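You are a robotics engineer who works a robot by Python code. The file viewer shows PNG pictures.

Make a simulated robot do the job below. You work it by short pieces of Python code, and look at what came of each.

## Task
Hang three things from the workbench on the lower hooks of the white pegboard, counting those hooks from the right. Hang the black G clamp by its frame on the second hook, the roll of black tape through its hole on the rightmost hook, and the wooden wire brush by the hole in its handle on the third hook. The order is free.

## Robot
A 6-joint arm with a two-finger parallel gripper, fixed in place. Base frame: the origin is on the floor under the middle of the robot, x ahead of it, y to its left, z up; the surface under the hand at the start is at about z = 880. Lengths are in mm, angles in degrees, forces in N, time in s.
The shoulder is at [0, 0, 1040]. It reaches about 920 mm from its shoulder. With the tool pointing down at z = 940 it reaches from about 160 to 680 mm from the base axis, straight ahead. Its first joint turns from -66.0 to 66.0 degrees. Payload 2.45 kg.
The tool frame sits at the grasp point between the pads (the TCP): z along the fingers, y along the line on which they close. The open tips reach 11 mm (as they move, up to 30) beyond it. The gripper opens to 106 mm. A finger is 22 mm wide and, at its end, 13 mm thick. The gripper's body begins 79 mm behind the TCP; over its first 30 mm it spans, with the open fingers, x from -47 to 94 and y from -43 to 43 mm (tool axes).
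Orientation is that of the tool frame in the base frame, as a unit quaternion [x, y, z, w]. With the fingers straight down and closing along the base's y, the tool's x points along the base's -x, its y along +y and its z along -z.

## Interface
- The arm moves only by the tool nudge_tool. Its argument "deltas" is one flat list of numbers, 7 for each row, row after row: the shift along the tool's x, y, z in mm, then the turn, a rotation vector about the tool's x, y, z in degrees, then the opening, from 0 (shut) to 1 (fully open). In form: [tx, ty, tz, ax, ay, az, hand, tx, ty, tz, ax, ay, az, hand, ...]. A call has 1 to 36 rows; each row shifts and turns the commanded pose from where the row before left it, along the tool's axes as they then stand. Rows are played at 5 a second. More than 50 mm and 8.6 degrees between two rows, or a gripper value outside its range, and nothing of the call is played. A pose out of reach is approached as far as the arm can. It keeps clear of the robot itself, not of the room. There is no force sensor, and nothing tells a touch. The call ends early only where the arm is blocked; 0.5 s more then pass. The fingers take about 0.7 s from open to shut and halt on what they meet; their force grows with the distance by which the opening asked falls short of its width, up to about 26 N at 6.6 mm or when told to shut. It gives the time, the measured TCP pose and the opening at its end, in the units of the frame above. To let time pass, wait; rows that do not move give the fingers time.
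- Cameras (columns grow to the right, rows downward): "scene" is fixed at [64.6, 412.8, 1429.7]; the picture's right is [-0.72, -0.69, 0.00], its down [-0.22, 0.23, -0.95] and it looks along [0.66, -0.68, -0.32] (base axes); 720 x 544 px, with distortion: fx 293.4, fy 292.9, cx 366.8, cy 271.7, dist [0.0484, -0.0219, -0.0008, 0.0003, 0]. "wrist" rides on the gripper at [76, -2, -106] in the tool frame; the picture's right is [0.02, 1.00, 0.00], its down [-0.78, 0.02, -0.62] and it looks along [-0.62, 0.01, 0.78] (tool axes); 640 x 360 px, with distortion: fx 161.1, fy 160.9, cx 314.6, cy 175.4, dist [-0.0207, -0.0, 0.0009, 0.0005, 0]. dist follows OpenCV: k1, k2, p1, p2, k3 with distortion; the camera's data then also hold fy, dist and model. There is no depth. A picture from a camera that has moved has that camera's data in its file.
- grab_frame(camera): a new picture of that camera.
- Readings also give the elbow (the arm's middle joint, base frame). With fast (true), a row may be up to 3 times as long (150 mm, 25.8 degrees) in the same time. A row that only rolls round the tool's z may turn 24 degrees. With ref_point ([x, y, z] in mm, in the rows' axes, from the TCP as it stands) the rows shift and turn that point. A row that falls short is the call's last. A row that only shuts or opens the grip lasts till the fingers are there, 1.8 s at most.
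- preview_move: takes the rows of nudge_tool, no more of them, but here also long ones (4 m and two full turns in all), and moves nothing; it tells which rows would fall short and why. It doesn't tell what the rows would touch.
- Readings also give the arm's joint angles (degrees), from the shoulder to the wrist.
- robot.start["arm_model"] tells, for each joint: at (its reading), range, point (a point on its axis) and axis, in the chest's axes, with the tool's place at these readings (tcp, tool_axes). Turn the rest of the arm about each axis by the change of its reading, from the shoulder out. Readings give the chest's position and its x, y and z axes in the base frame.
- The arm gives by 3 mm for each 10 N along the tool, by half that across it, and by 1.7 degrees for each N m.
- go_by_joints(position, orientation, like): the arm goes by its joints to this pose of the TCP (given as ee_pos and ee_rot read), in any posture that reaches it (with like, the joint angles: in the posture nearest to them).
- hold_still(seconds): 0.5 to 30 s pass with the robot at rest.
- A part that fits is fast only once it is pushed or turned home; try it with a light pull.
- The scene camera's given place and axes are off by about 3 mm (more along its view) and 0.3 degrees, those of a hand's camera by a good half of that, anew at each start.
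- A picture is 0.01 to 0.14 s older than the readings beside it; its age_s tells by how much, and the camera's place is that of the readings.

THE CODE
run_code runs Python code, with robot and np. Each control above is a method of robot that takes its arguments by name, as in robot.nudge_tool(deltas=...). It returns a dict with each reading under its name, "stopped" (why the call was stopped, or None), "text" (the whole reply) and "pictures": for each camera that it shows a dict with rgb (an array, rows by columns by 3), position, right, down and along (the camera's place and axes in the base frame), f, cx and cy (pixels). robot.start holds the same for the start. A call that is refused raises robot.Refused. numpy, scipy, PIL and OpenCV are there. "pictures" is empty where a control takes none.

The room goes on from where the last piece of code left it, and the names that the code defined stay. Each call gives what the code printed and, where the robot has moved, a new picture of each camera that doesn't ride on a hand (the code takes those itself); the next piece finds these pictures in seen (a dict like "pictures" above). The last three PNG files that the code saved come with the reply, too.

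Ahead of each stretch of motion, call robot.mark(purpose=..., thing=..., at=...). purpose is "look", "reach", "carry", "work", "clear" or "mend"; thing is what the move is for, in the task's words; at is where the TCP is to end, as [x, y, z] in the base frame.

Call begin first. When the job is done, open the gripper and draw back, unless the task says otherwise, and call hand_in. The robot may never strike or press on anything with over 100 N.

Request:
begin()

```text
The code runs in /workdir/runs/start0.
time: 0.0
ee_pos: [258.5, -82.1, 1373.7]
ee_rot: [0.0, 1.0, 0.0, 0.0]
width: 106.1
joint angles: [17.8, 4.6, 0.0, 30.5, 0.0, 90.0, -17.8]
elbow: [27.2, -9.8, 1350.7]
chest position: [-0.7, -0.8, 1040.2]
chest axes: [[1.0, 0.0, 0.0], [0.0, 1.0, 0.0], [0.0, 0.0, 1.0]]
at 0 s; pictures: scene
```

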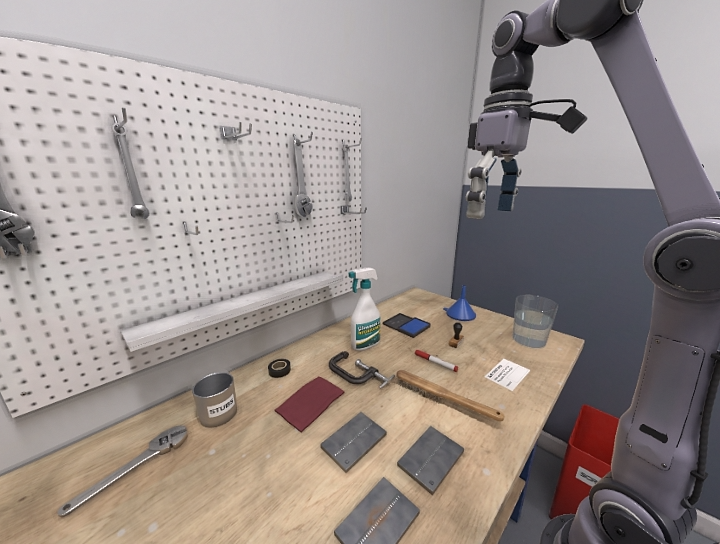

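```python
import numpy as np, cv2
from PIL import Image
print(robot.start.keys())
print(robot.start['text'])
print(robot.start['arm_model'])
s=robot.grab_frame(camera='scene'); w=robot.grab_frame(camera='wrist')
print(s['text']); print(w['text'])
S0=s['pictures']['scene']; W0=w['pictures']['wrist']
print({k:v for k,v in S0.items() if k!='rgb'}); print({k:v for k,v in W0.items() if k!='rgb'})
def save(img,name,box=None,sc=1):
    if box: img=img[box[1]:box[3],box[0]:box[2]]
    if sc!=1: img=cv2.resize(img,None,fx=sc,fy=sc,interpolation=cv2.INTER_CUBIC)
    Image.fromarray(img).save(name)
save(W0['rgb'],'w0.png',sc=2)
save(S0['rgb'],'s0a.png',(150,90,390,290),5)
save(S0['rgb'],'s0b.png',(250,300,540,450),5)
```

```text
dict_keys(['stopped', 'text', 'time', 'ee_pos', 'ee_rot', 'width', 'joint angles', 'elbow', 'chest position', 'chest axes', 'pictures', 'arm_model'])
time: 0.0
ee_pos: [258.5, -82.1, 1373.7]
ee_rot: [0.0, 1.0, 0.0, 0.0]
width: 106.1
joint angles: [17.8, 4.6, 0.0, 30.5, 0.0, 90.0, -17.8]
elbow: [27.2, -9.8, 1350.7]
chest position: [-0.7, -0.8, 1040.2]
chest axes: [[1.0, 0.0, 0.0], [0.0, 1.0, 0.0], [0.0, 0.0, 1.0]]
{'at': [17.8, 4.6, 0.0, 30.52, 0.0, 89.99, -17.79], 'range': [[-64.0, 64.0], [-52.0, 84.0], [0.0, 0.0], [28.0, 167.0], [-164.0, 164.0], [-115.0, 115.0], [-172.0, 172.0]], 'point': [[0.0, 0.0, -115.0], [0.0, 0.0, 0.0], [7.2, -2.3, 93.3], [23.8, -7.7, 311.0], [163.1, -52.3, 559.1], [258.3, -82.9, 559.1], [258.3, -82.9, 495.1]], 'axis': [[0.0, 0.0, -1.0], [0.0, 0.0, 0.0], [0.0, 0.0, 0.0], [0.0, 0.0, 0.0], [0.9522, -0.3056, 0.0], [0.3056, 0.9522, -0.0001], [0.0001, -0.0001, -1.0]], 'slides': [False, False, False, False, False, False, False], 'tcp': [258.3, -82.9, 333.1], 'tool_axes': [[-1.0, 0.0, -0.0001], [0.0, 1.0, -0.0001], [0.0001, -0.0001, -1.0]]}
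taken
taken
{'position': array([  64.6,  412.8, 1429.7]), 'right': array([-0.7205, -0.6934,  0.    ]), 'down': array([-0.2236,  0.2323, -0.9466]), 'along': array([ 0.6564, -0.682 , -0.3224]), 'f': 293.4, 'cx': 366.8, 'cy': 271.7, 'fy': 292.9, 'dist': array([ 0.0484, -0.0219, -0.0008,  0.0003,  0.    ]), 'model': 'radial', 'age_s': 0.087}
{'position': array([ 181.7,  -84. , 1479.2]), 'right': array([-2.070e-02,  9.998e-01,  3.000e-04]), 'down': array([0.7833, 0.0161, 0.6213]), 'along': array([ 0.6212,  0.0131, -0.7835]), 'f': 161.1, 'cx': 314.6, 'cy': 175.4, 'fy': 160.9, 'dist': array([-0.0207, -0.    ,  0.0009,  0.0005,  0.    ]), 'model': 'radial', 'age_s': 0.075}
at 0 s; pictures: w0.png, s0a.png, s0b.png
```

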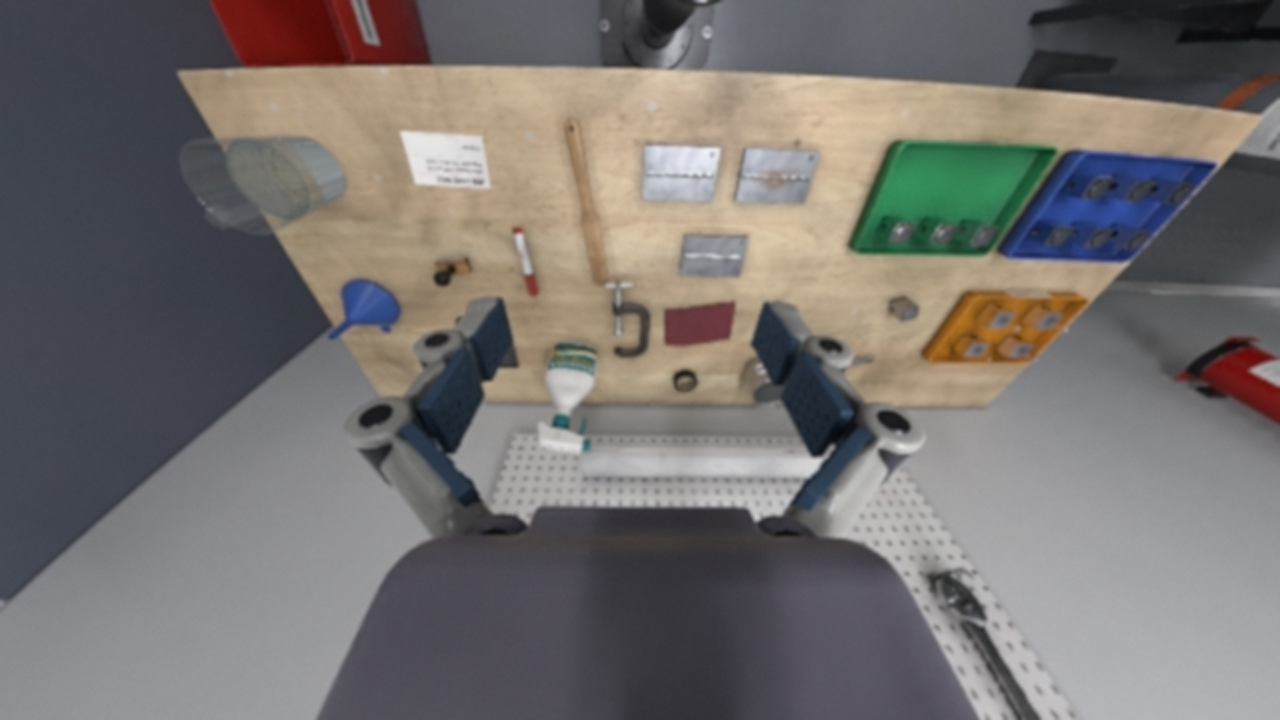

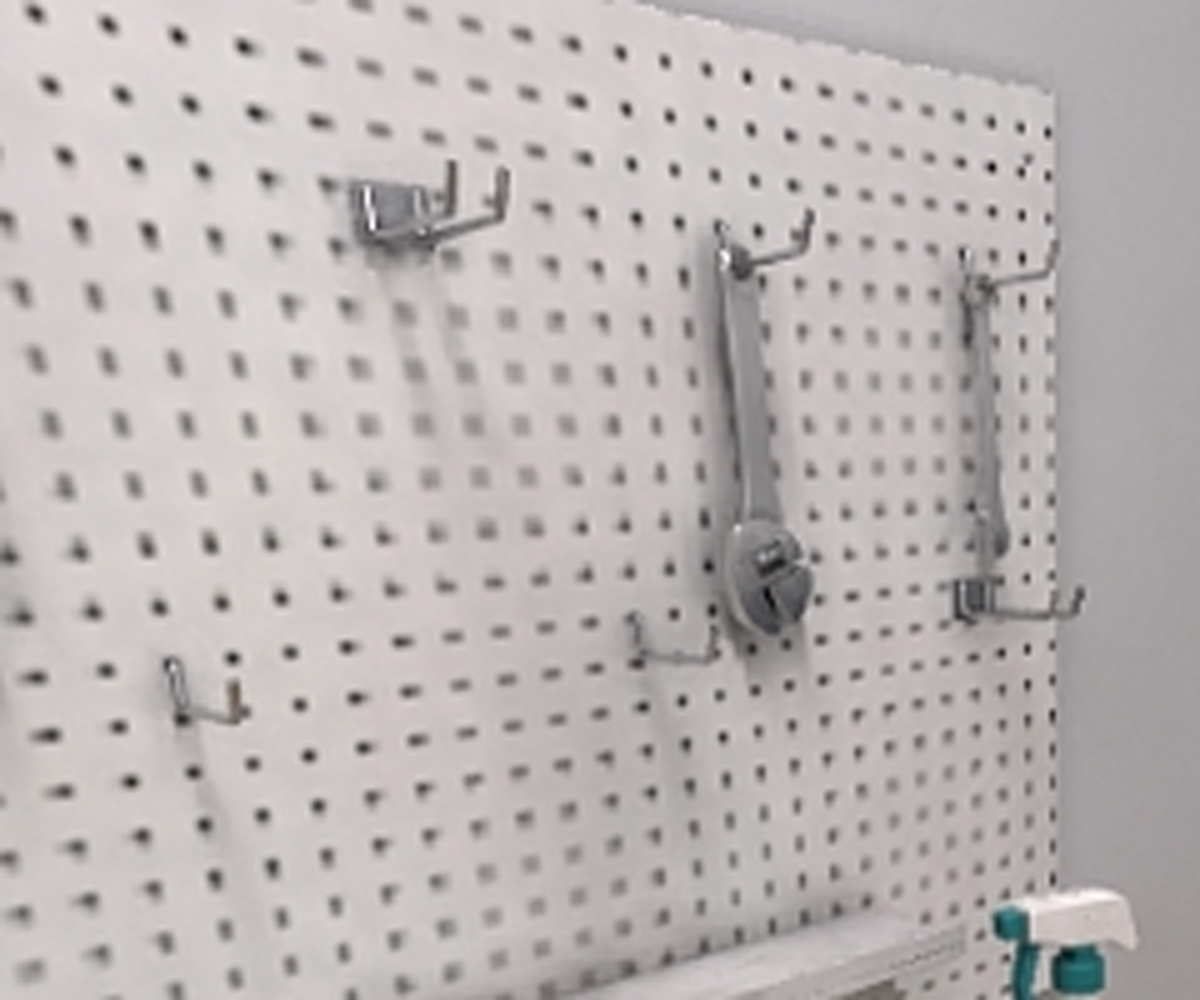

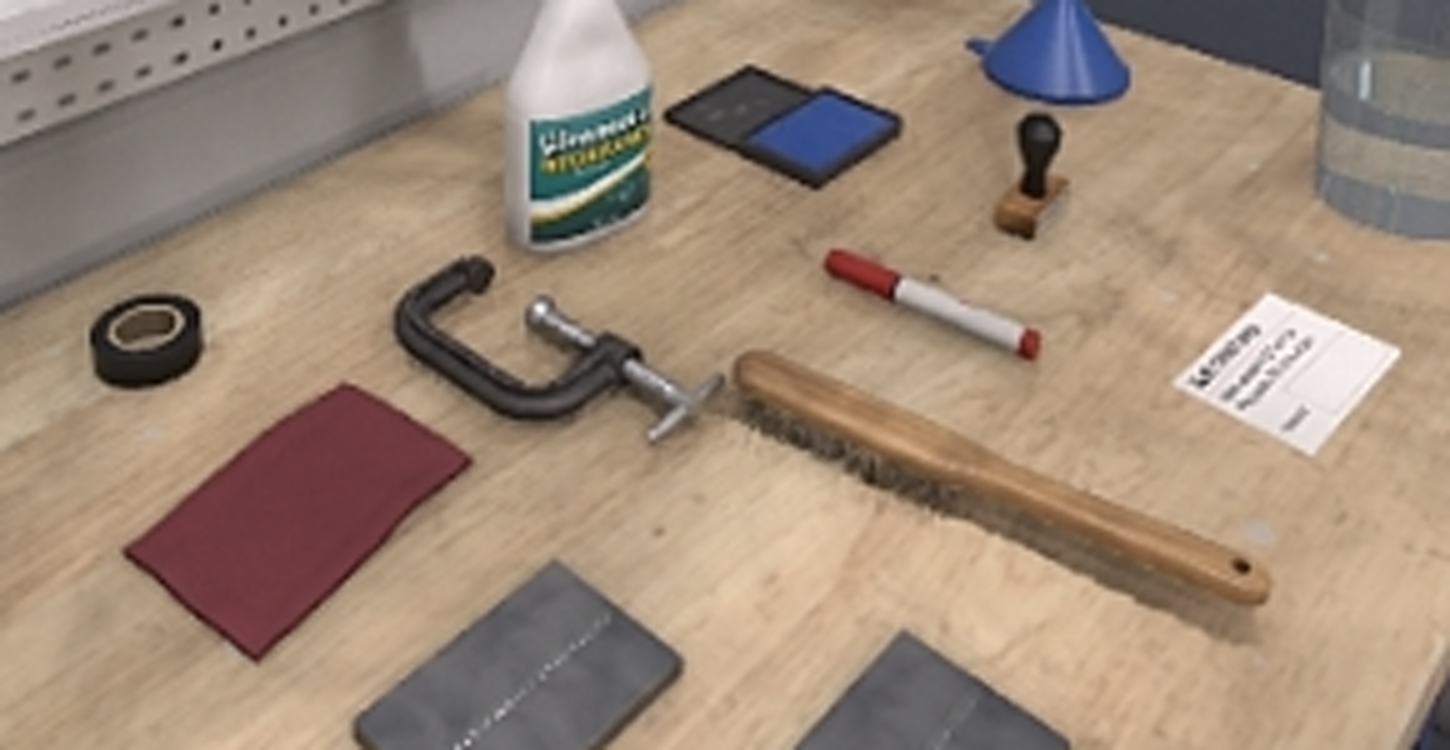

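```python
from scipy.spatial.transform import Rotation as Rot
from scipy.optimize import least_squares
np.set_printoptions(precision=1,suppress=True)
def camR(c):
    R=np.array([c['right'],c['down'],c['along']],float)
    u,_,vt=np.linalg.svd(R); return u@vt
def K(c): return np.array([[c['f'],0,c['cx']],[0,c.get('fy',c['f']),c['cy']],[0,0,1.]])
def ray(c,uv):
    p=cv2.undistortPointsIter(np.array([[uv]],float),K(c),np.array(c['dist'],float),None,None,(3,100,1e-9))[0,0]
    d=camR(c).T@np.array([p[0],p[1],1]); return np.array(c['position'],float),d/np.linalg.norm(d)
def proj(c,P):
    P=np.atleast_2d(np.array(P,float)); q=(P-c['position'])@camR(c).T
    uv,_=cv2.projectPoints(q,np.zeros(3),np.zeros(3),K(c),np.array(c['dist'],float)); return uv[:,0,:].squeeze()
def onplane(c,uv,ax,val):
    o,d=ray(c,uv); return o+d*(val-o[ax])/d[ax]
def tri(*obs):
    A=np.zeros((3,3));b=np.zeros(3);rs=[ray(c,uv) for c,uv in obs]
    for o,d in rs:
        M=np.eye(3)-np.outer(d,d);A+=M;b+=M@o
    P=np.linalg.solve(A,b)
    return P,np.array([np.linalg.norm(np.cross(P-o,d)) for o,d in rs])
def zoom(c,name,box,sc,pts=None,grid=10,gamma=1.0):
    img=c['rgb'] if isinstance(c,dict) else c
    x0,y0,x1,y1=box
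    im=cv2.resize(img[y0:y1,x0:x1],None,fx=sc,fy=sc,interpolation=cv2.INTER_CUBIC).copy()
    if gamma!=1: im=(255*(im/255.)**gamma).astype(np.uint8)
    f=lambda u,v:(int(round((u-x0+.5)*sc-.5)),int(round((v-y0+.5)*sc-.5)))
    if grid:
        for u in range((x0+grid-1)//grid*grid,x1,grid):
            a=f(u,y0)[0]; cv2.line(im,(a,0),(a,8),(255,255,0),1); cv2.putText(im,str(u),(a-12,20),0,0.4,(255,0,0),1)
        for v in range((y0+grid-1)//grid*grid,y1,grid):
            a=f(x0,v)[1]; cv2.line(im,(0,a),(8,a),(255,255,0),1); cv2.putText(im,str(v),(10,a+4),0,0.4,(255,0,0),1)
    if pts is not None:
        for p in np.atleast_2d(pts):
            cv2.circle(im,f(*p),2,(0,255,0),-1)
    Image.fromarray(im).save(name)
zoom(S0,'a.png',(0,20,400,440),3,grid=20)
zoom(W0,'b.png',(240,40,400,250),6)
zoom(S0,'c.png',(170,190,380,250),7)
```

```text
at 0 s; pictures: a.png, b.png, c.png
```

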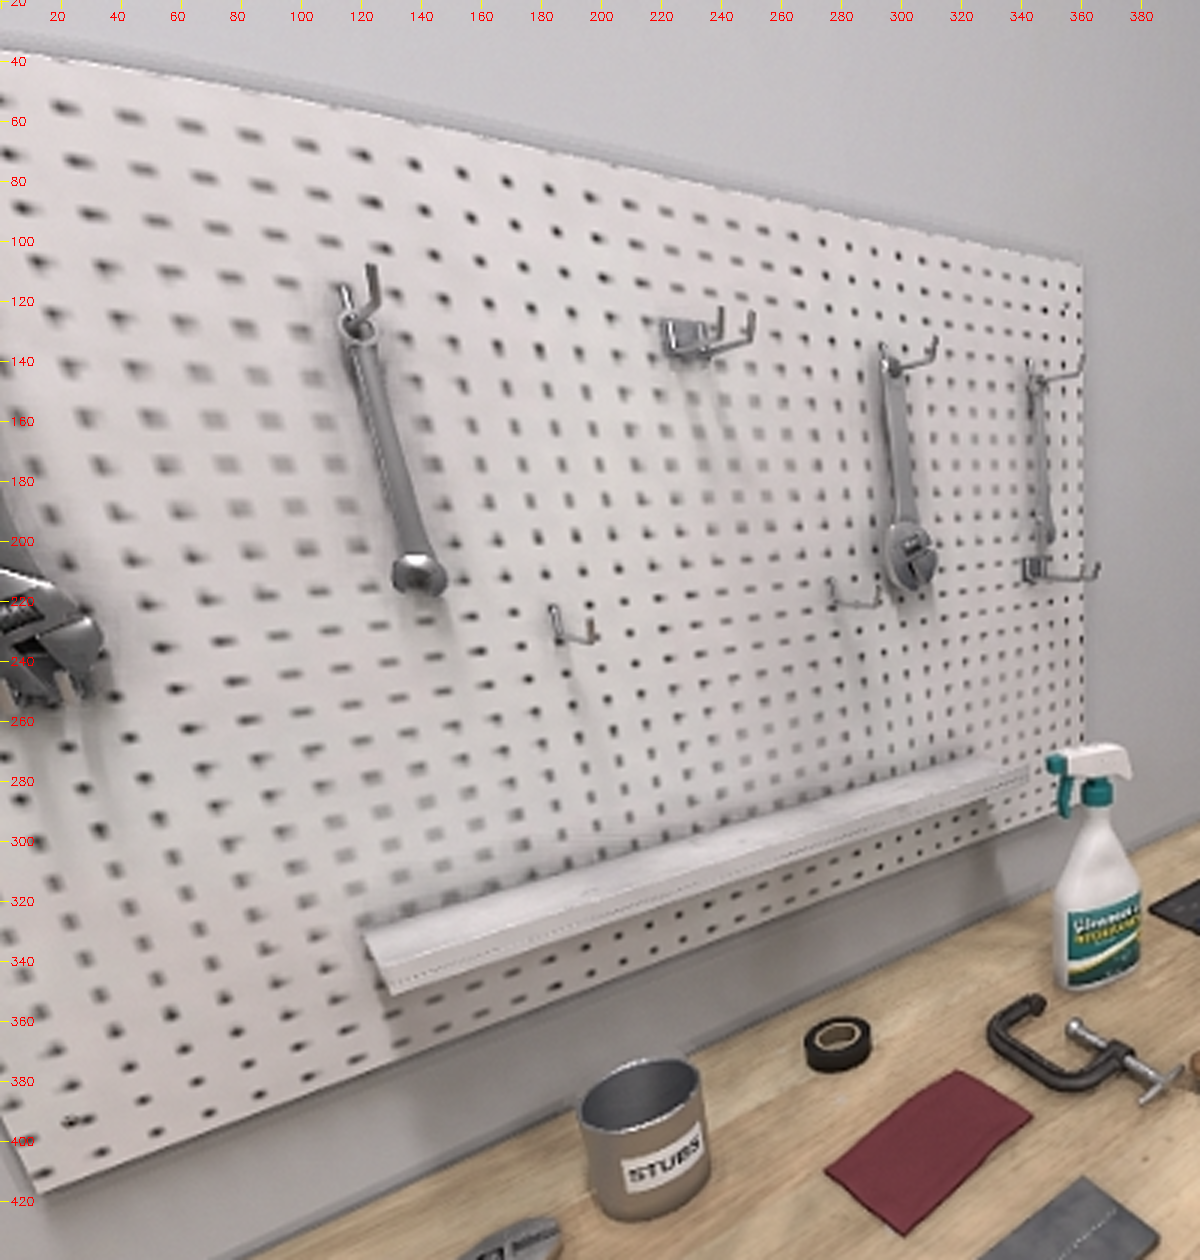

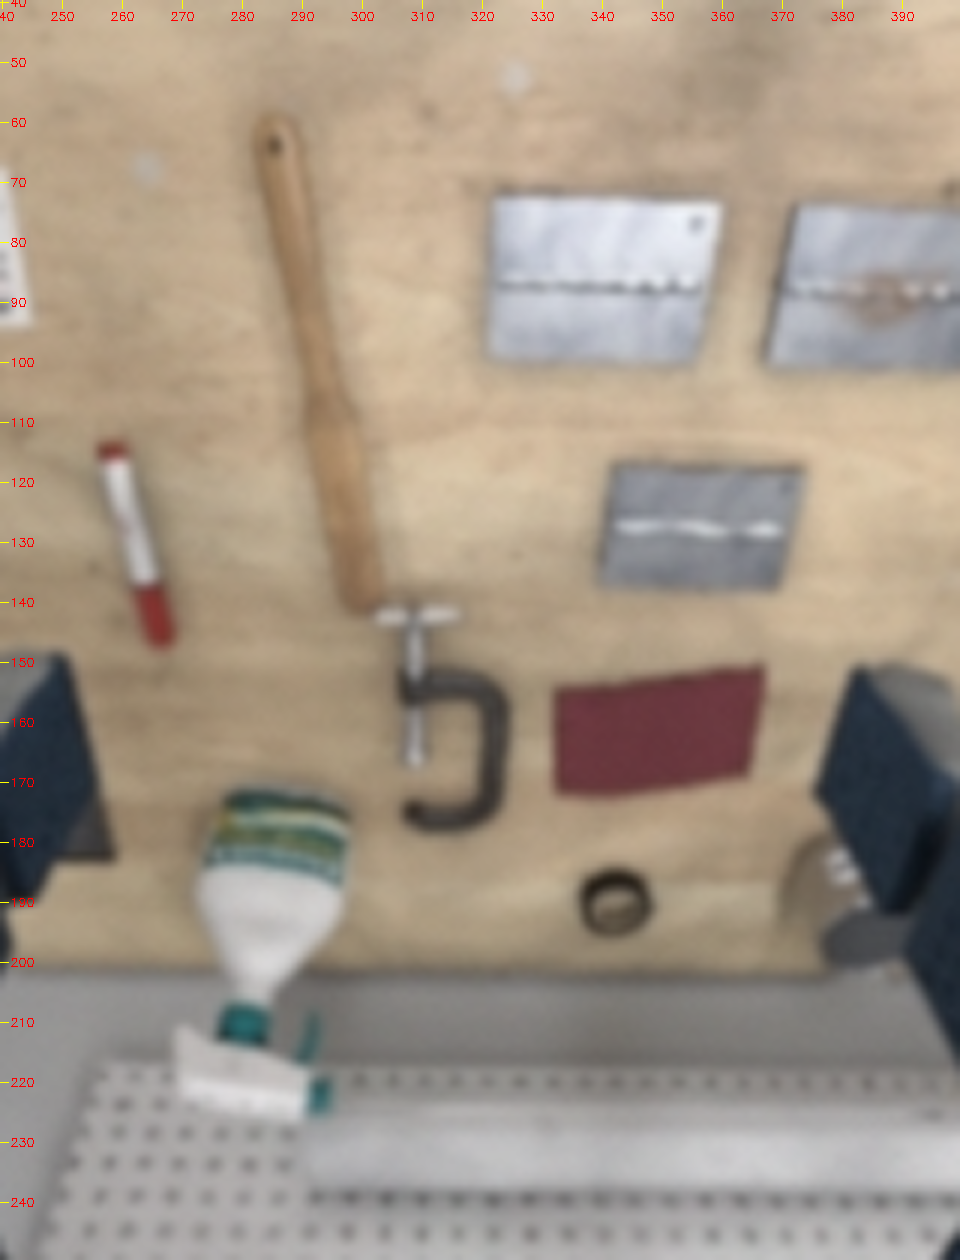

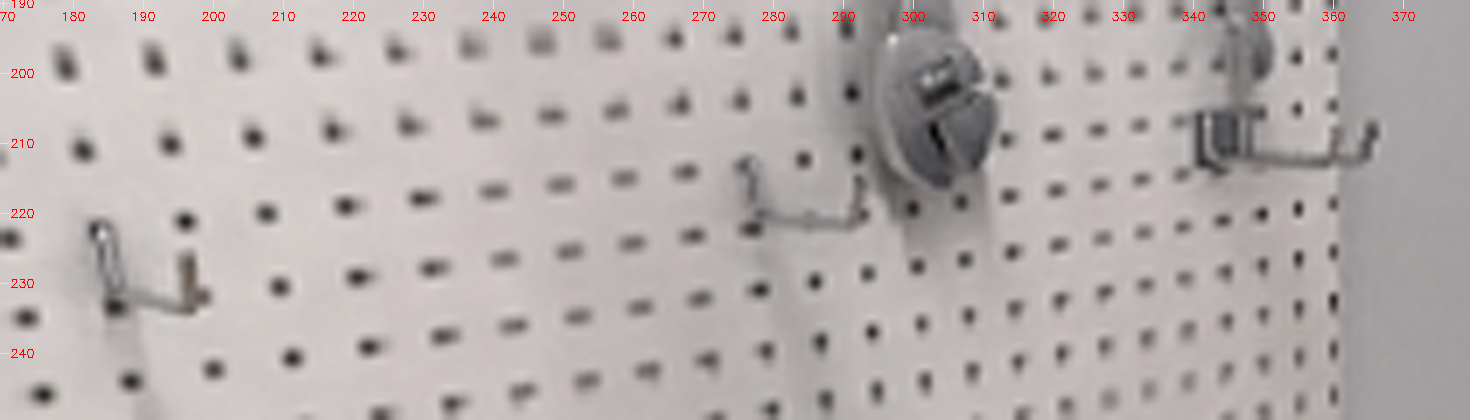

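```python
def sb(x,y): return (250+(x+.5)/5-.5,300+(y+.5)/5-.5)
pairs={'brush hole':(sb(1242,566),(285.3,63.8)),
'red c1':(sb(344,384),(332,172)),'red c2':(sb(471,460),(332,154.3)),'red c3':(sb(258,660),(367,150.5)),'red c4':(sb(124,551),(364.5,168.8)),
'tape top':(sb(146,322),(342.3,191)),
'clamp pad':(sb(541,311),(309,166.5)),'clamp anvil':(sb(478,270),(308.5,174.5)),'clamp T':(sb(688,408),(309,142)),
'clamp boss':(sb(618,355),(308.5,154.5)),
'paper':(sb(1172,383),(245,93.8)),
'board br':((360.7,290),(256,216.5))}
for k,(a,b) in pairs.items(): print(k,*tri((S0,a),(W0,b)))
# hole detection
g=cv2.cvtColor(S0['rgb'],cv2.COLOR_RGB2GRAY).astype(np.float32)
bg=cv2.medianBlur(g.astype(np.uint8),11).astype(np.float32)
d=cv2.GaussianBlur(bg-g,(0,0),1.0)
from scipy.ndimage import maximum_filter
m=(d==maximum_filter(d,5))&(d>14)
poly=np.array([[2,45],[358,112],[358,262],[120,318],[100,370],[20,410],[2,380]])
mask=np.zeros(g.shape,np.uint8);cv2.fillPoly(mask,[poly],1)
vs,us=np.nonzero(m&(mask>0))
H=[]
for u,v in zip(us,vs):
    if u<4: continue
    wv=np.clip((bg-g)[v-3:v+4,u-3:u+4]-8,0,None); yy,xx=np.mgrid[-3:4,-3:4]
    H.append((u+(wv*xx).sum()/wv.sum(),v+(wv*yy).sum()/wv.sum()))
H=np.array(H);print(len(H))
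P=np.array([onplane(S0,h,0,740) for h in H])
import matplotlib; matplotlib.use('Agg'); import matplotlib.pyplot as plt
plt.figure(figsize=(14,9));plt.plot(-P[:,1],P[:,2],'.');plt.axis('equal');plt.grid();plt.savefig('a.png')
```

```text
brush hole [ 217.4 -167.4  919.5] [1.5 1.5]
red c1 [639.4   8.1 879.9] [3.8 3.8]
red c2 [542.4  -0.6 881. ] [3.4 3.4]
red c3 [520.1 146.4 880. ] [2.5 2.5]
red c4 [616.4 156.2 881.8] [3.8 3.8]
tape top [744.9  67.9 898.5] [4.7 4.7]
clamp pad [594.3 -99.9 896.9] [0.6 0.6]
clamp anvil [ 645.9 -101.1  896. ] [5.4 5.4]
clamp T [479.1 -99.6 892.5] [2.1 2.1]
clamp boss [ 533.6 -101.8  896.8] [1.2 1.2]
paper [ 307.6 -318.1  880.7] [2. 2.]
board br [ 847.4 -363.9  976.7] [1.2 1.2]
650
Traceback (most recent call last):
  File "code3", line 27, in <module>
    import matplotlib; matplotlib.use('Agg'); import matplotlib.pyplot as plt
    ^^^^^^^^^^^^^^^^^
ModuleNotFoundError: No module named 'matplotlib'
at 0 s; pictures: none, as the robot has not moved
```

```python
P=np.array([onplane(S0,h,0,847) for h in H])
im=np.full((900,1400,3),255,np.uint8)
for p in P: cv2.circle(im,(int((-p[1]+700)*1.25),int((1650-p[2])*1.25)),2,(0,0,0),-1)
Image.fromarray(im).save('a.png')
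# pitch
for ax in (1,2):
    ps=np.arange(20,32,0.02); sc=[abs(np.exp(2j*np.pi*P[:,ax]/p).mean()) for p in ps]; p=ps[np.argmax(sc)]
    print(ax,p,max(sc),np.angle(np.exp(2j*np.pi*P[:,ax]/p).mean())/2/np.pi*p)
def rect(c,xp,name,yr=(700,-450),zr=(1650,900),s=1.2):
    ys=np.arange(yr[0],yr[1],-1/s);zs=np.arange(zr[0],zr[1],-1/s)
    Y,Z=np.meshgrid(ys,zs);uv=proj(c,np.c_[np.full(Y.size,xp),Y.ravel(),Z.ravel()]).reshape(*Y.shape,2).astype(np.float32)
    im=cv2.remap(c['rgb'],uv[...,0],uv[...,1],cv2.INTER_CUBIC);Image.fromarray(im).save(name)
rect(S0,847,'b.png')
```

```text
1 26.07999999999987 0.8964489438730496 1.750294402344007
2 26.05999999999987 0.9318631104867534 12.871901318615945
at 0 s; pictures: a.png, b.png
```

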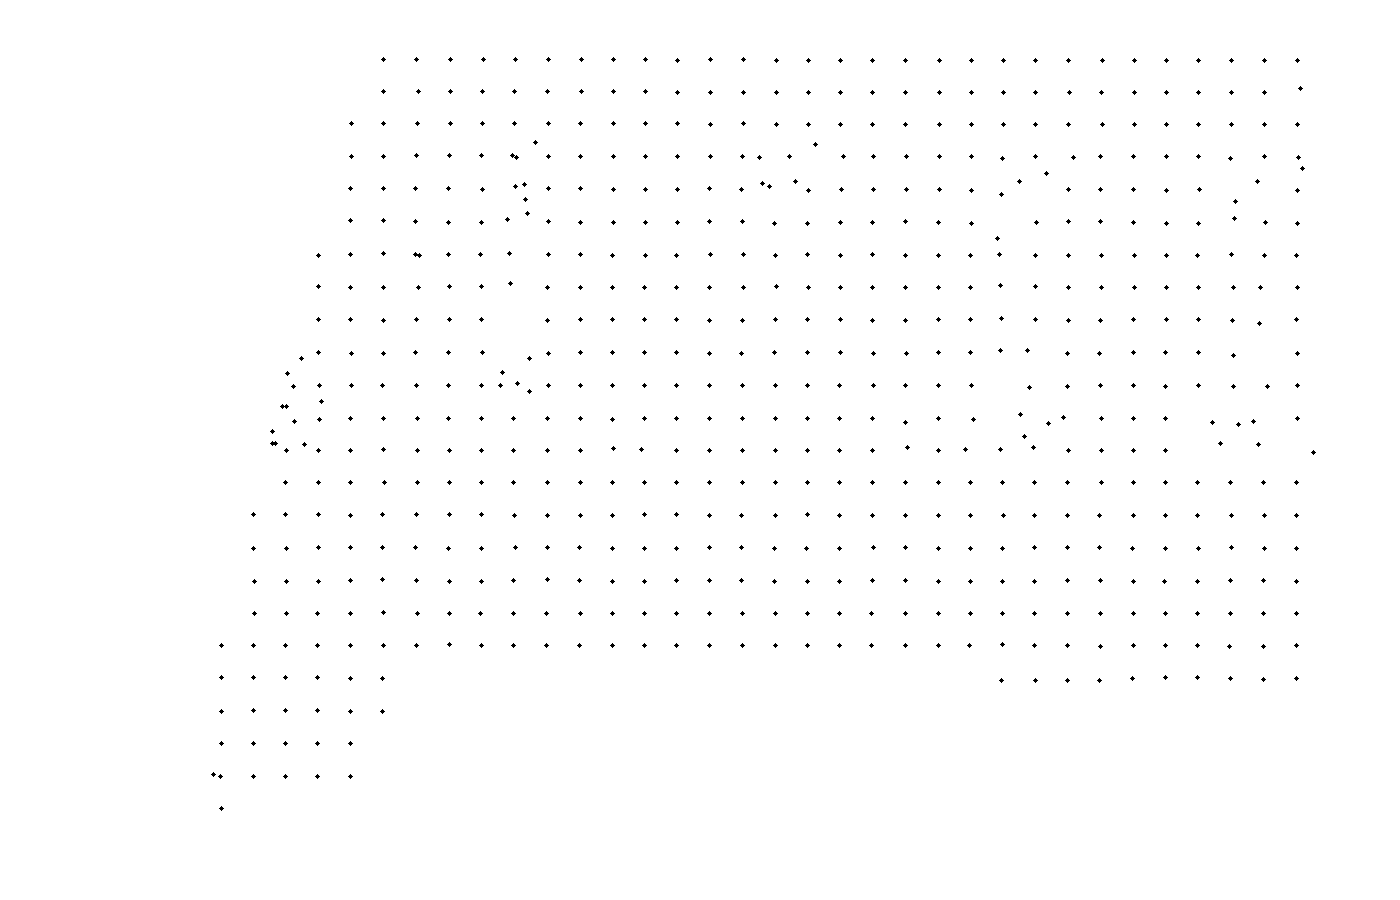

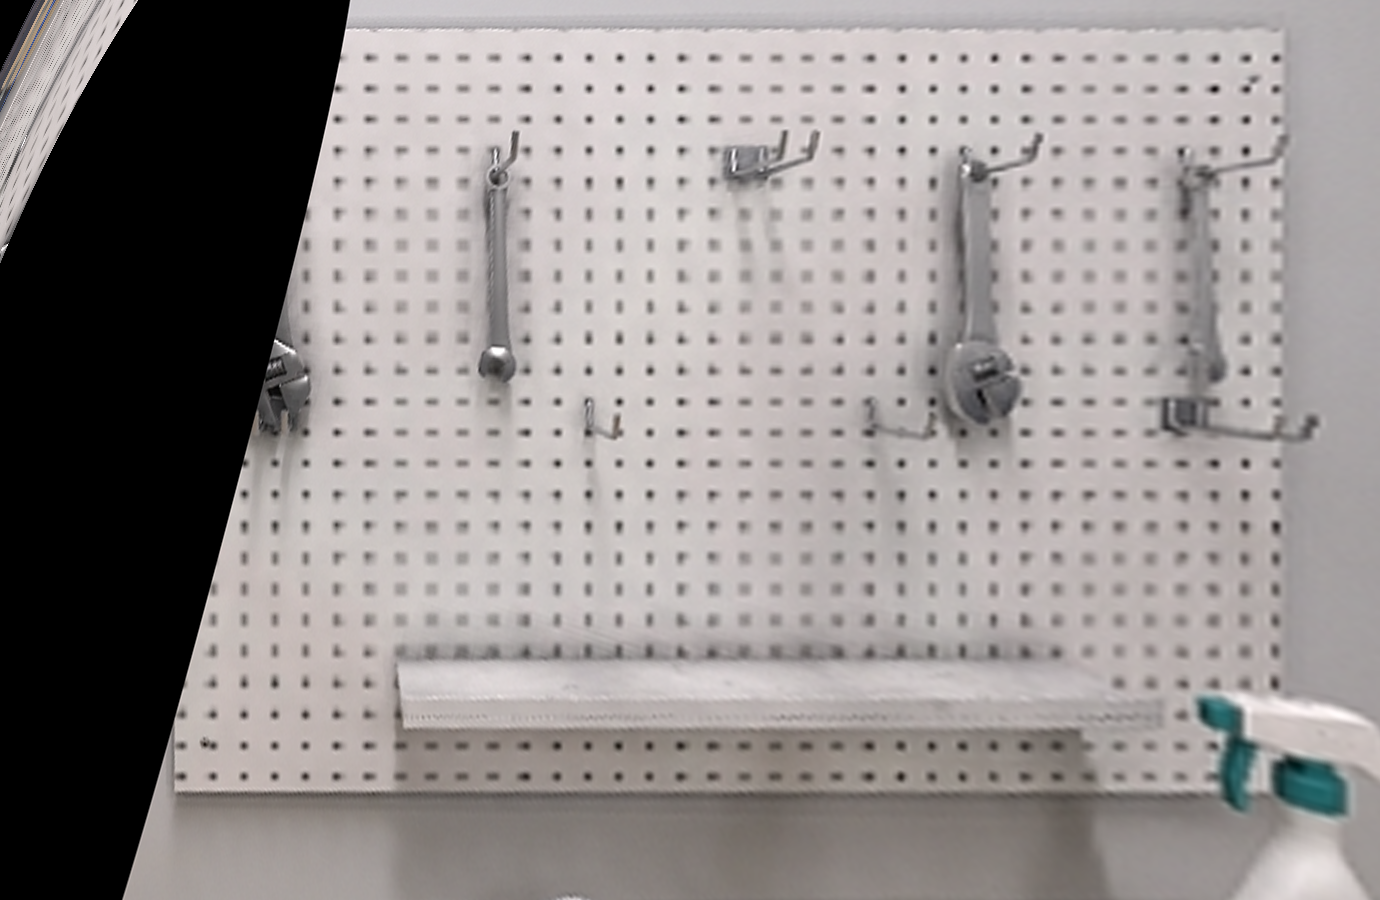

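```python
def top(c,z,xr,yr,s=3,grid=20):
    xs=np.arange(xr[1],xr[0],-1/s);ys=np.arange(yr[1],yr[0],-1/s)
    Y,X=np.meshgrid(ys,xs);uv=proj(c,np.c_[X.ravel(),Y.ravel(),np.full(X.size,z)]).reshape(*Y.shape,2).astype(np.float32)
    im=cv2.remap(c['rgb'],uv[...,0],uv[...,1],cv2.INTER_CUBIC).copy()
    ov=im.copy()
    for x in range(int(np.ceil(xr[0]/grid))*grid,xr[1],grid):
        a=int((xr[1]-x)*s);cv2.line(ov,(0,a),(im.shape[1],a),(0,255,255),1);cv2.putText(im,str(x),(2,a-2),0,0.4,(255,0,0),1);cv2.putText(ov,str(x),(2,a-2),0,0.4,(255,0,0),1)
    for y in range(int(np.ceil(yr[0]/grid))*grid,yr[1],grid):
        a=int((yr[1]-y)*s);cv2.line(ov,(a,0),(a,im.shape[0]),(0,255,255),1);cv2.putText(im,str(y),(a+2,12),0,0.4,(255,0,0),1);cv2.putText(ov,str(y),(a+2,12),0,0.4,(255,0,0),1)
    return cv2.addWeighted(im,0.75,ov,0.25,0)
def show(name,*ims): Image.fromarray(np.hstack(ims)).save(name)
show('a.png',top(S0,890,(440,800),(-160,120),2.5),top(W0,890,(440,800),(-160,120),2.5))
show('b.png',top(S0,917,(180,490),(-220,-90),3),top(W0,917,(180,490),(-220,-90),3))
rect(W0,827,'c.png')
```

```text
at 0 s; pictures: a.png, b.png, c.png
```

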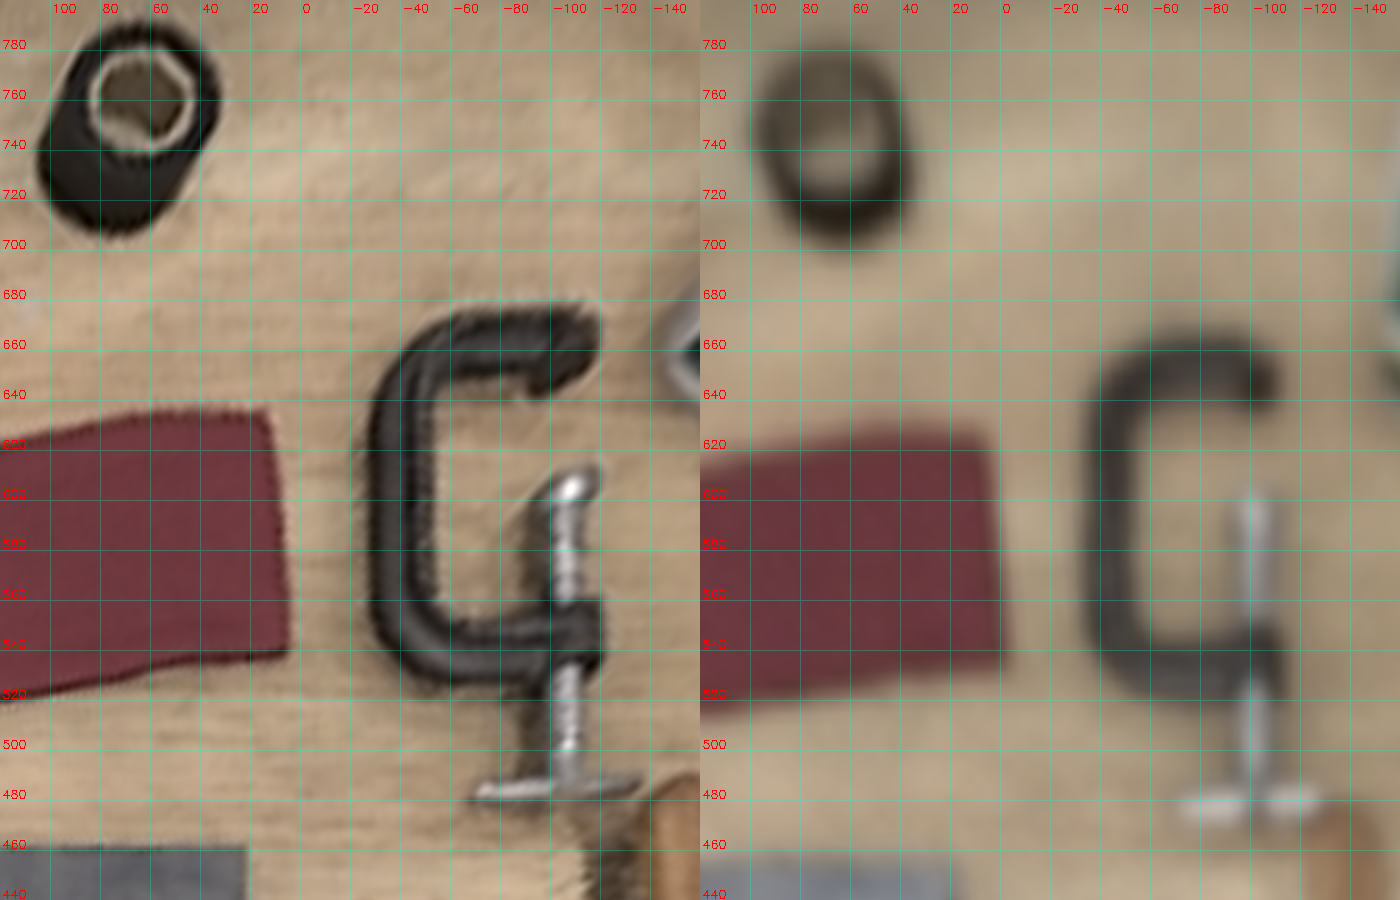

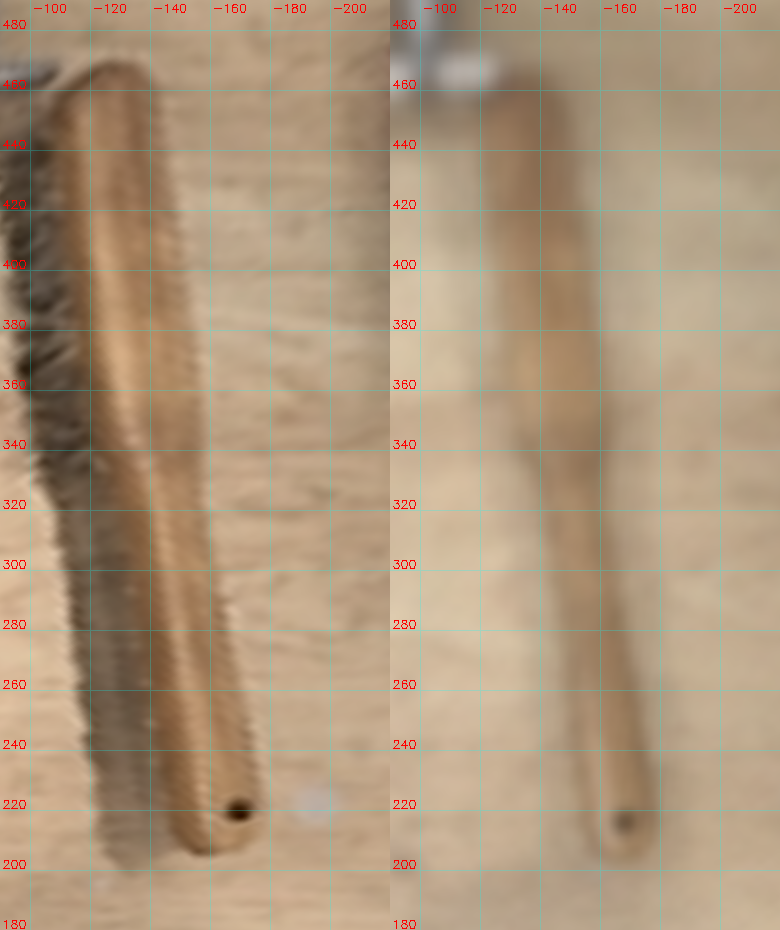

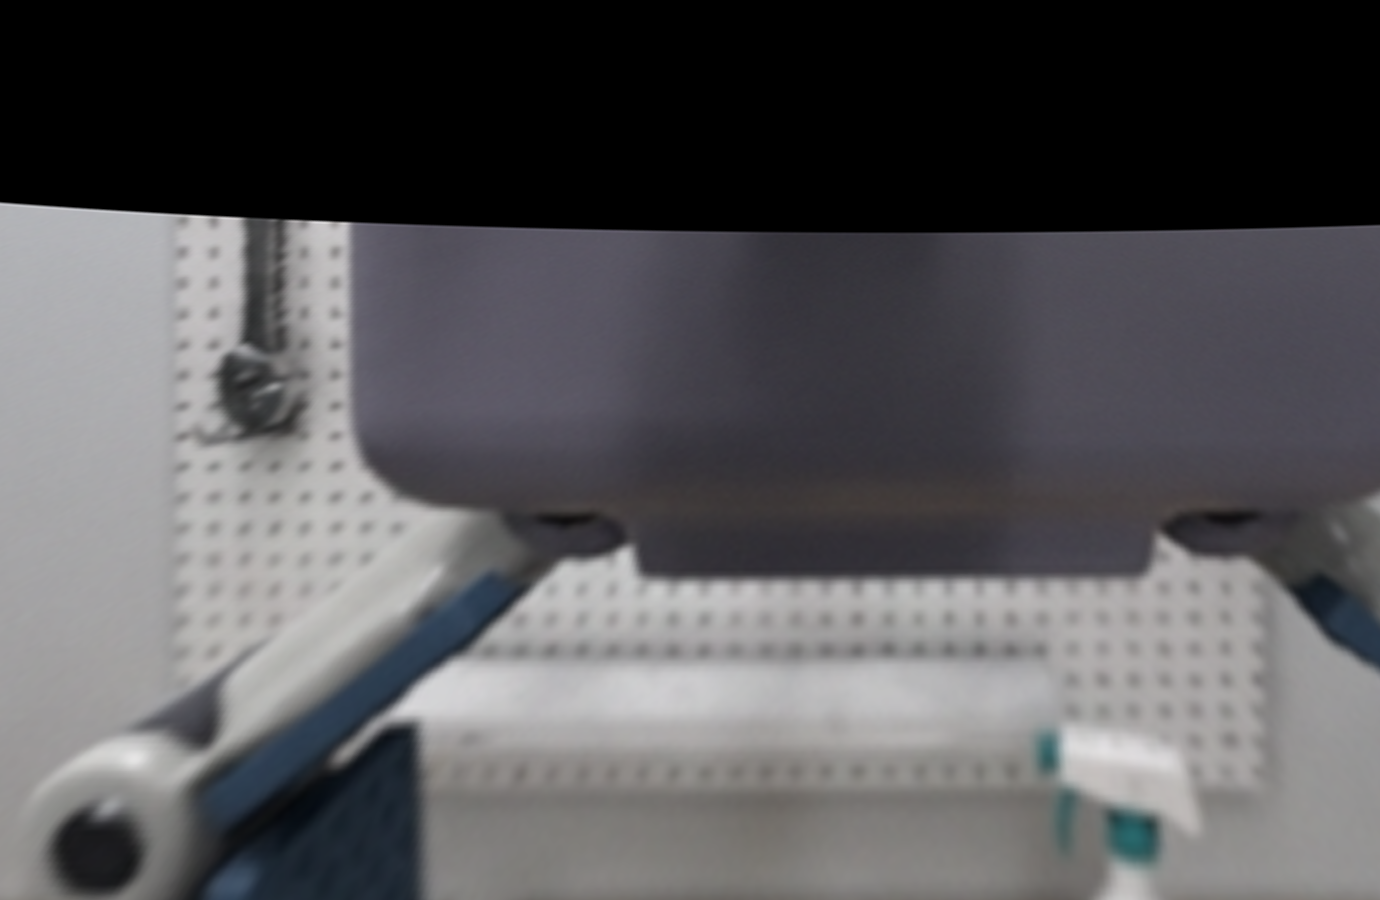

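```python
from scipy.interpolate import PchipInterpolator, CubicSpline
from scipy.spatial.transform import Slerp, RotationSpline
D=np.radians
Rdown=Rot.from_quat([0,1,0,0])
def ori(pitch=0,yaw=0,roll=0):
    # pitch: 0 down, 90 forward; yaw about base z; roll about tool z
    return Rot.from_euler('z',yaw,degrees=True)*Rot.from_euler('y',-pitch,degrees=True)*Rdown*Rot.from_euler('z',roll,degrees=True)
cmd={'p':np.array(robot.start['ee_pos'],float),'R':Rot.from_quat(robot.start['ee_rot']),'g':1.0}
def ik(p,R):
    M=R.as_matrix();W=np.array(p)-226*M[:,2]-[0,0,1040]
    az=np.arctan2(W[1],W[0]);r=np.hypot(W[0],W[1])-100;d=np.hypot(r,W[2])
    a=np.arctan2(r,W[2]);dd=min(d,599.99)
    q2=a-np.arccos((312**2+dd**2-288**2)/(2*312*dd));q4=a+np.arccos((288**2+dd**2-312**2)/(2*288*dd))
    L=Rot.from_euler('z',-az).as_matrix()@M;z=L[:,2]
    q6=np.arccos(z[0]);q5=np.arctan2(z[1],-z[2])
    B=(Rot.from_euler('x',q5)*Rot.from_euler('y',q6-np.pi/2)*Rdown).as_matrix();Q=B.T@L
    q7=np.arctan2(Q[1,0],Q[0,0])
    return np.r_[np.degrees([-az,q2,q4,q5,q6,q7]),d]
print(ik(cmd['p'],cmd['R']))
def rows_from(poses,start=None):
    st=start or cmd;p,R=st['p'],st['R'];rows=[]
    for q,Q,g in poses:
        rows.append(np.r_[R.inv().apply(q-p),np.degrees((R.inv()*Q).as_rotvec()),np.clip(g,0,1)]);p,R=q,Q
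    return np.array(rows)
def timed(fn,vmax=45,wmax=8.0,ramp=2.5,N=600):
    s=np.linspace(0,1,N);ps=[fn(t) for t in s]
    c=np.array([max(np.linalg.norm(b[0]-a[0])/vmax,np.degrees((a[1].inv()*b[1]).magnitude())/wmax,1e-6) for a,b in zip(ps,ps[1:])])
    C=np.r_[0,np.cumsum(c)];T=C[-1]
    n=1
    while True:
        k=np.arange(n)+.5;v=np.minimum(1,np.minimum(k,n-k)/ramp)
        if v.sum()>=T:break
        n+=1
    u=np.cumsum(v)/v.sum()*T
    return [fn(float(np.interp(x,C,s))) for x in u]
def path(wps,vmax=45,wmax=8.0,ramp=2.5,start=None):
    st=start or cmd
    W=[(st['p'],st['R'],st['g'])]+[(np.array(p,float),R,g) for p,R,g in wps]
    t=np.r_[0,np.cumsum([max(np.linalg.norm(b[0]-a[0]),3*np.degrees((a[1].inv()*b[1]).magnitude()),1e-3) for a,b in zip(W,W[1:])])];t/=t[-1]
    fp=PchipInterpolator(t,np.array([w[0] for w in W]));fg=PchipInterpolator(t,[w[2] for w in W])
    qs=[W[0][1].as_quat()]
    for w in W[1:]:
        q=w[1].as_quat();qs.append(q if q@qs[-1]>0 else -q)
    fq=PchipInterpolator(t,np.array(qs))
    return timed(lambda s:(fp(s),Rot.from_quat(fq(s)),float(fg(s))),vmax,wmax,ramp)
def preview(poses,start=None):
    r=rows_from(poses,start);print(len(r),'rows; max step',np.linalg.norm(r[:,:3],axis=1).max().round(1),np.linalg.norm(r[:,3:6],axis=1).max().round(1))
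    if start is None and len(r)<=36: print(robot.preview_move(deltas=r.ravel().tolist())['text'])
last={}
def run(poses,**kw):
    global last
    for i in range(0,len(poses),36):
        ch=poses[i:i+36];r=rows_from(ch)
        last=robot.nudge_tool(deltas=r.ravel().tolist(),**kw)
        cmd.update(p=ch[-1][0].copy(),R=ch[-1][1],g=float(np.clip(ch[-1][2],0,1)))
        if last['stopped']: print('STOPPED',last['stopped']);break
    print(last['text'])
    print('pos err',np.array(last['ee_pos'])-cmd['p'],'rot err',np.degrees((Rot.from_quat(last['ee_rot'])*cmd['R'].inv()).as_rotvec()).round(2).tolist())
    return last
def grip(g): return run([(cmd['p'].copy(),cmd['R'],g)])
shots={}
def shot(name):
    w=robot.grab_frame(camera='wrist')['pictures']['wrist'];s=robot.grab_frame(camera='scene')['pictures']['scene']
    shots[name]=dict(w=w,s=s,p=np.array(last['ee_pos'],float),R=Rot.from_quat(last['ee_rot']),width=last['width'])
    return w,s
shots['start']=dict(w=W0,s=S0,p=cmd['p'].copy(),R=cmd['R'],width=106.1)
print('nozzle',tri((S0,(349,274)),(W0,(294,222))),'bottle back',tri((S0,(377,277)),(W0,(269,211))))
Rc=ori(-6,0)
pg=np.array([571,-70,905.]);pre=pg-75*Rc.as_matrix()[:,2]
P1=path([((480,-74,1130),ori(-3),0.95),(pre,Rc,0.92)])
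preview(P1)
for p,R,g in P1: print(p,ik(p,R))
```

```text
[ 17.6   4.8  30.2   0.   90.  -17.6 585.3]
nozzle (array([ 672. , -146. , 1137.6]), array([5., 5.])) bottle back (array([ 640.5, -235.3, 1113.9]), array([3.8, 3.8]))
14 rows; max step 44.0 0.8
every row is in reach
[ 265.   -81.9 1367.8] [ 17.2   4.1  32.6  -0.   90.  -17.2 581.6]
[ 284.3  -81.2 1349.9] [ 15.9   2.9  38.9  -0.   90.2 -15.9 570.7]
[ 315.9  -80.1 1319.2] [ 14.2   2.6  47.8  -0.1  90.4 -14.2 554.1]
[ 346.6  -79.  1287.8] [ 12.7   3.8  55.7  -0.2  90.8 -12.7 539.7]
[ 376.4  -77.9 1255.5] [ 11.6   6.   62.9  -0.2  91.2 -11.6 527.6]
[ 405.5  -76.8 1222.5] [ 10.6   9.   69.6  -0.3  91.6 -10.6 518.2]
[ 433.7  -75.8 1188.8] [  9.7  12.8  75.8  -0.4  92.1  -9.7 511.7]
[ 461.1  -74.7 1154.5] [  9.   17.2  81.6  -0.4  92.6  -9.  508.1]
[ 487.8  -73.7 1119.6] [  8.4  22.3  86.7  -0.5  93.1  -8.4 507.7]
[ 513.3  -72.7 1083.8] [  7.8  27.8  91.4  -0.5  93.8  -7.9 510.1]
[ 537.6  -71.7 1047.1] [  7.4  33.8  95.4  -0.6  94.5  -7.4 515.5]
[ 560.9  -70.8 1009.8] [  6.9  40.2  98.7  -0.6  95.3  -7.  523.8]
[574.4 -70.2 987.2] [  6.7  44.3 100.2  -0.7  95.8  -6.7 530.2]
[578.8 -70.  979.6] [  6.6  45.8 100.7  -0.7  96.   -6.7 532.5]
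at 0 s; pictures: scene
```

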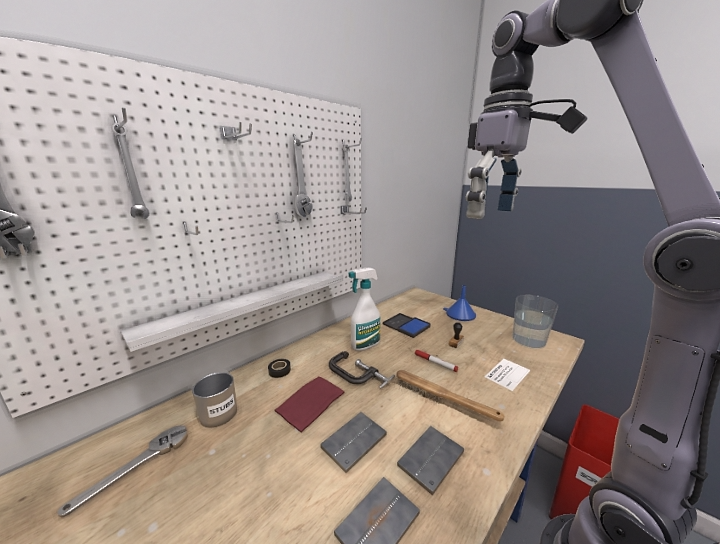

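```python
robot.mark(purpose='reach',thing='black G clamp',at=[571,-70,905])
run(P1)
w,s=shot('clamp_pre')
save(w['rgb'],'a.png',sc=2)
show('b.png',top(s,890,(440,800),(-160,120),2.5),top(w,890,(440,800),(-160,120),2.5))
zoom(s,'c.png',(300,230,460,400),6)
```

```text
time: 3.5
ee_pos: [577.6, -71.5, 979.3]
ee_rot: [0.001, 0.999, 0.0, -0.053]
width: 97.6
joint angles: [6.8, 45.5, 0.0, 100.8, -0.7, 96.0, -6.8]
elbow: [221.3, -27.7, 1261.7]
joints allow a turn about the tool's z of: [180.0, -160.0]
chest position: [-0.7, -0.8, 1040.2]
chest axes: [[1.0, 0.0, 0.0], [0.0, 1.0, 0.0], [0.0, 0.0, 1.0]]
pos err [-1.2 -1.5 -0.3] rot err [-0.01, 0.07, -0.11]
at 4 s; pictures: scene, a.png, b.png, c.png
```

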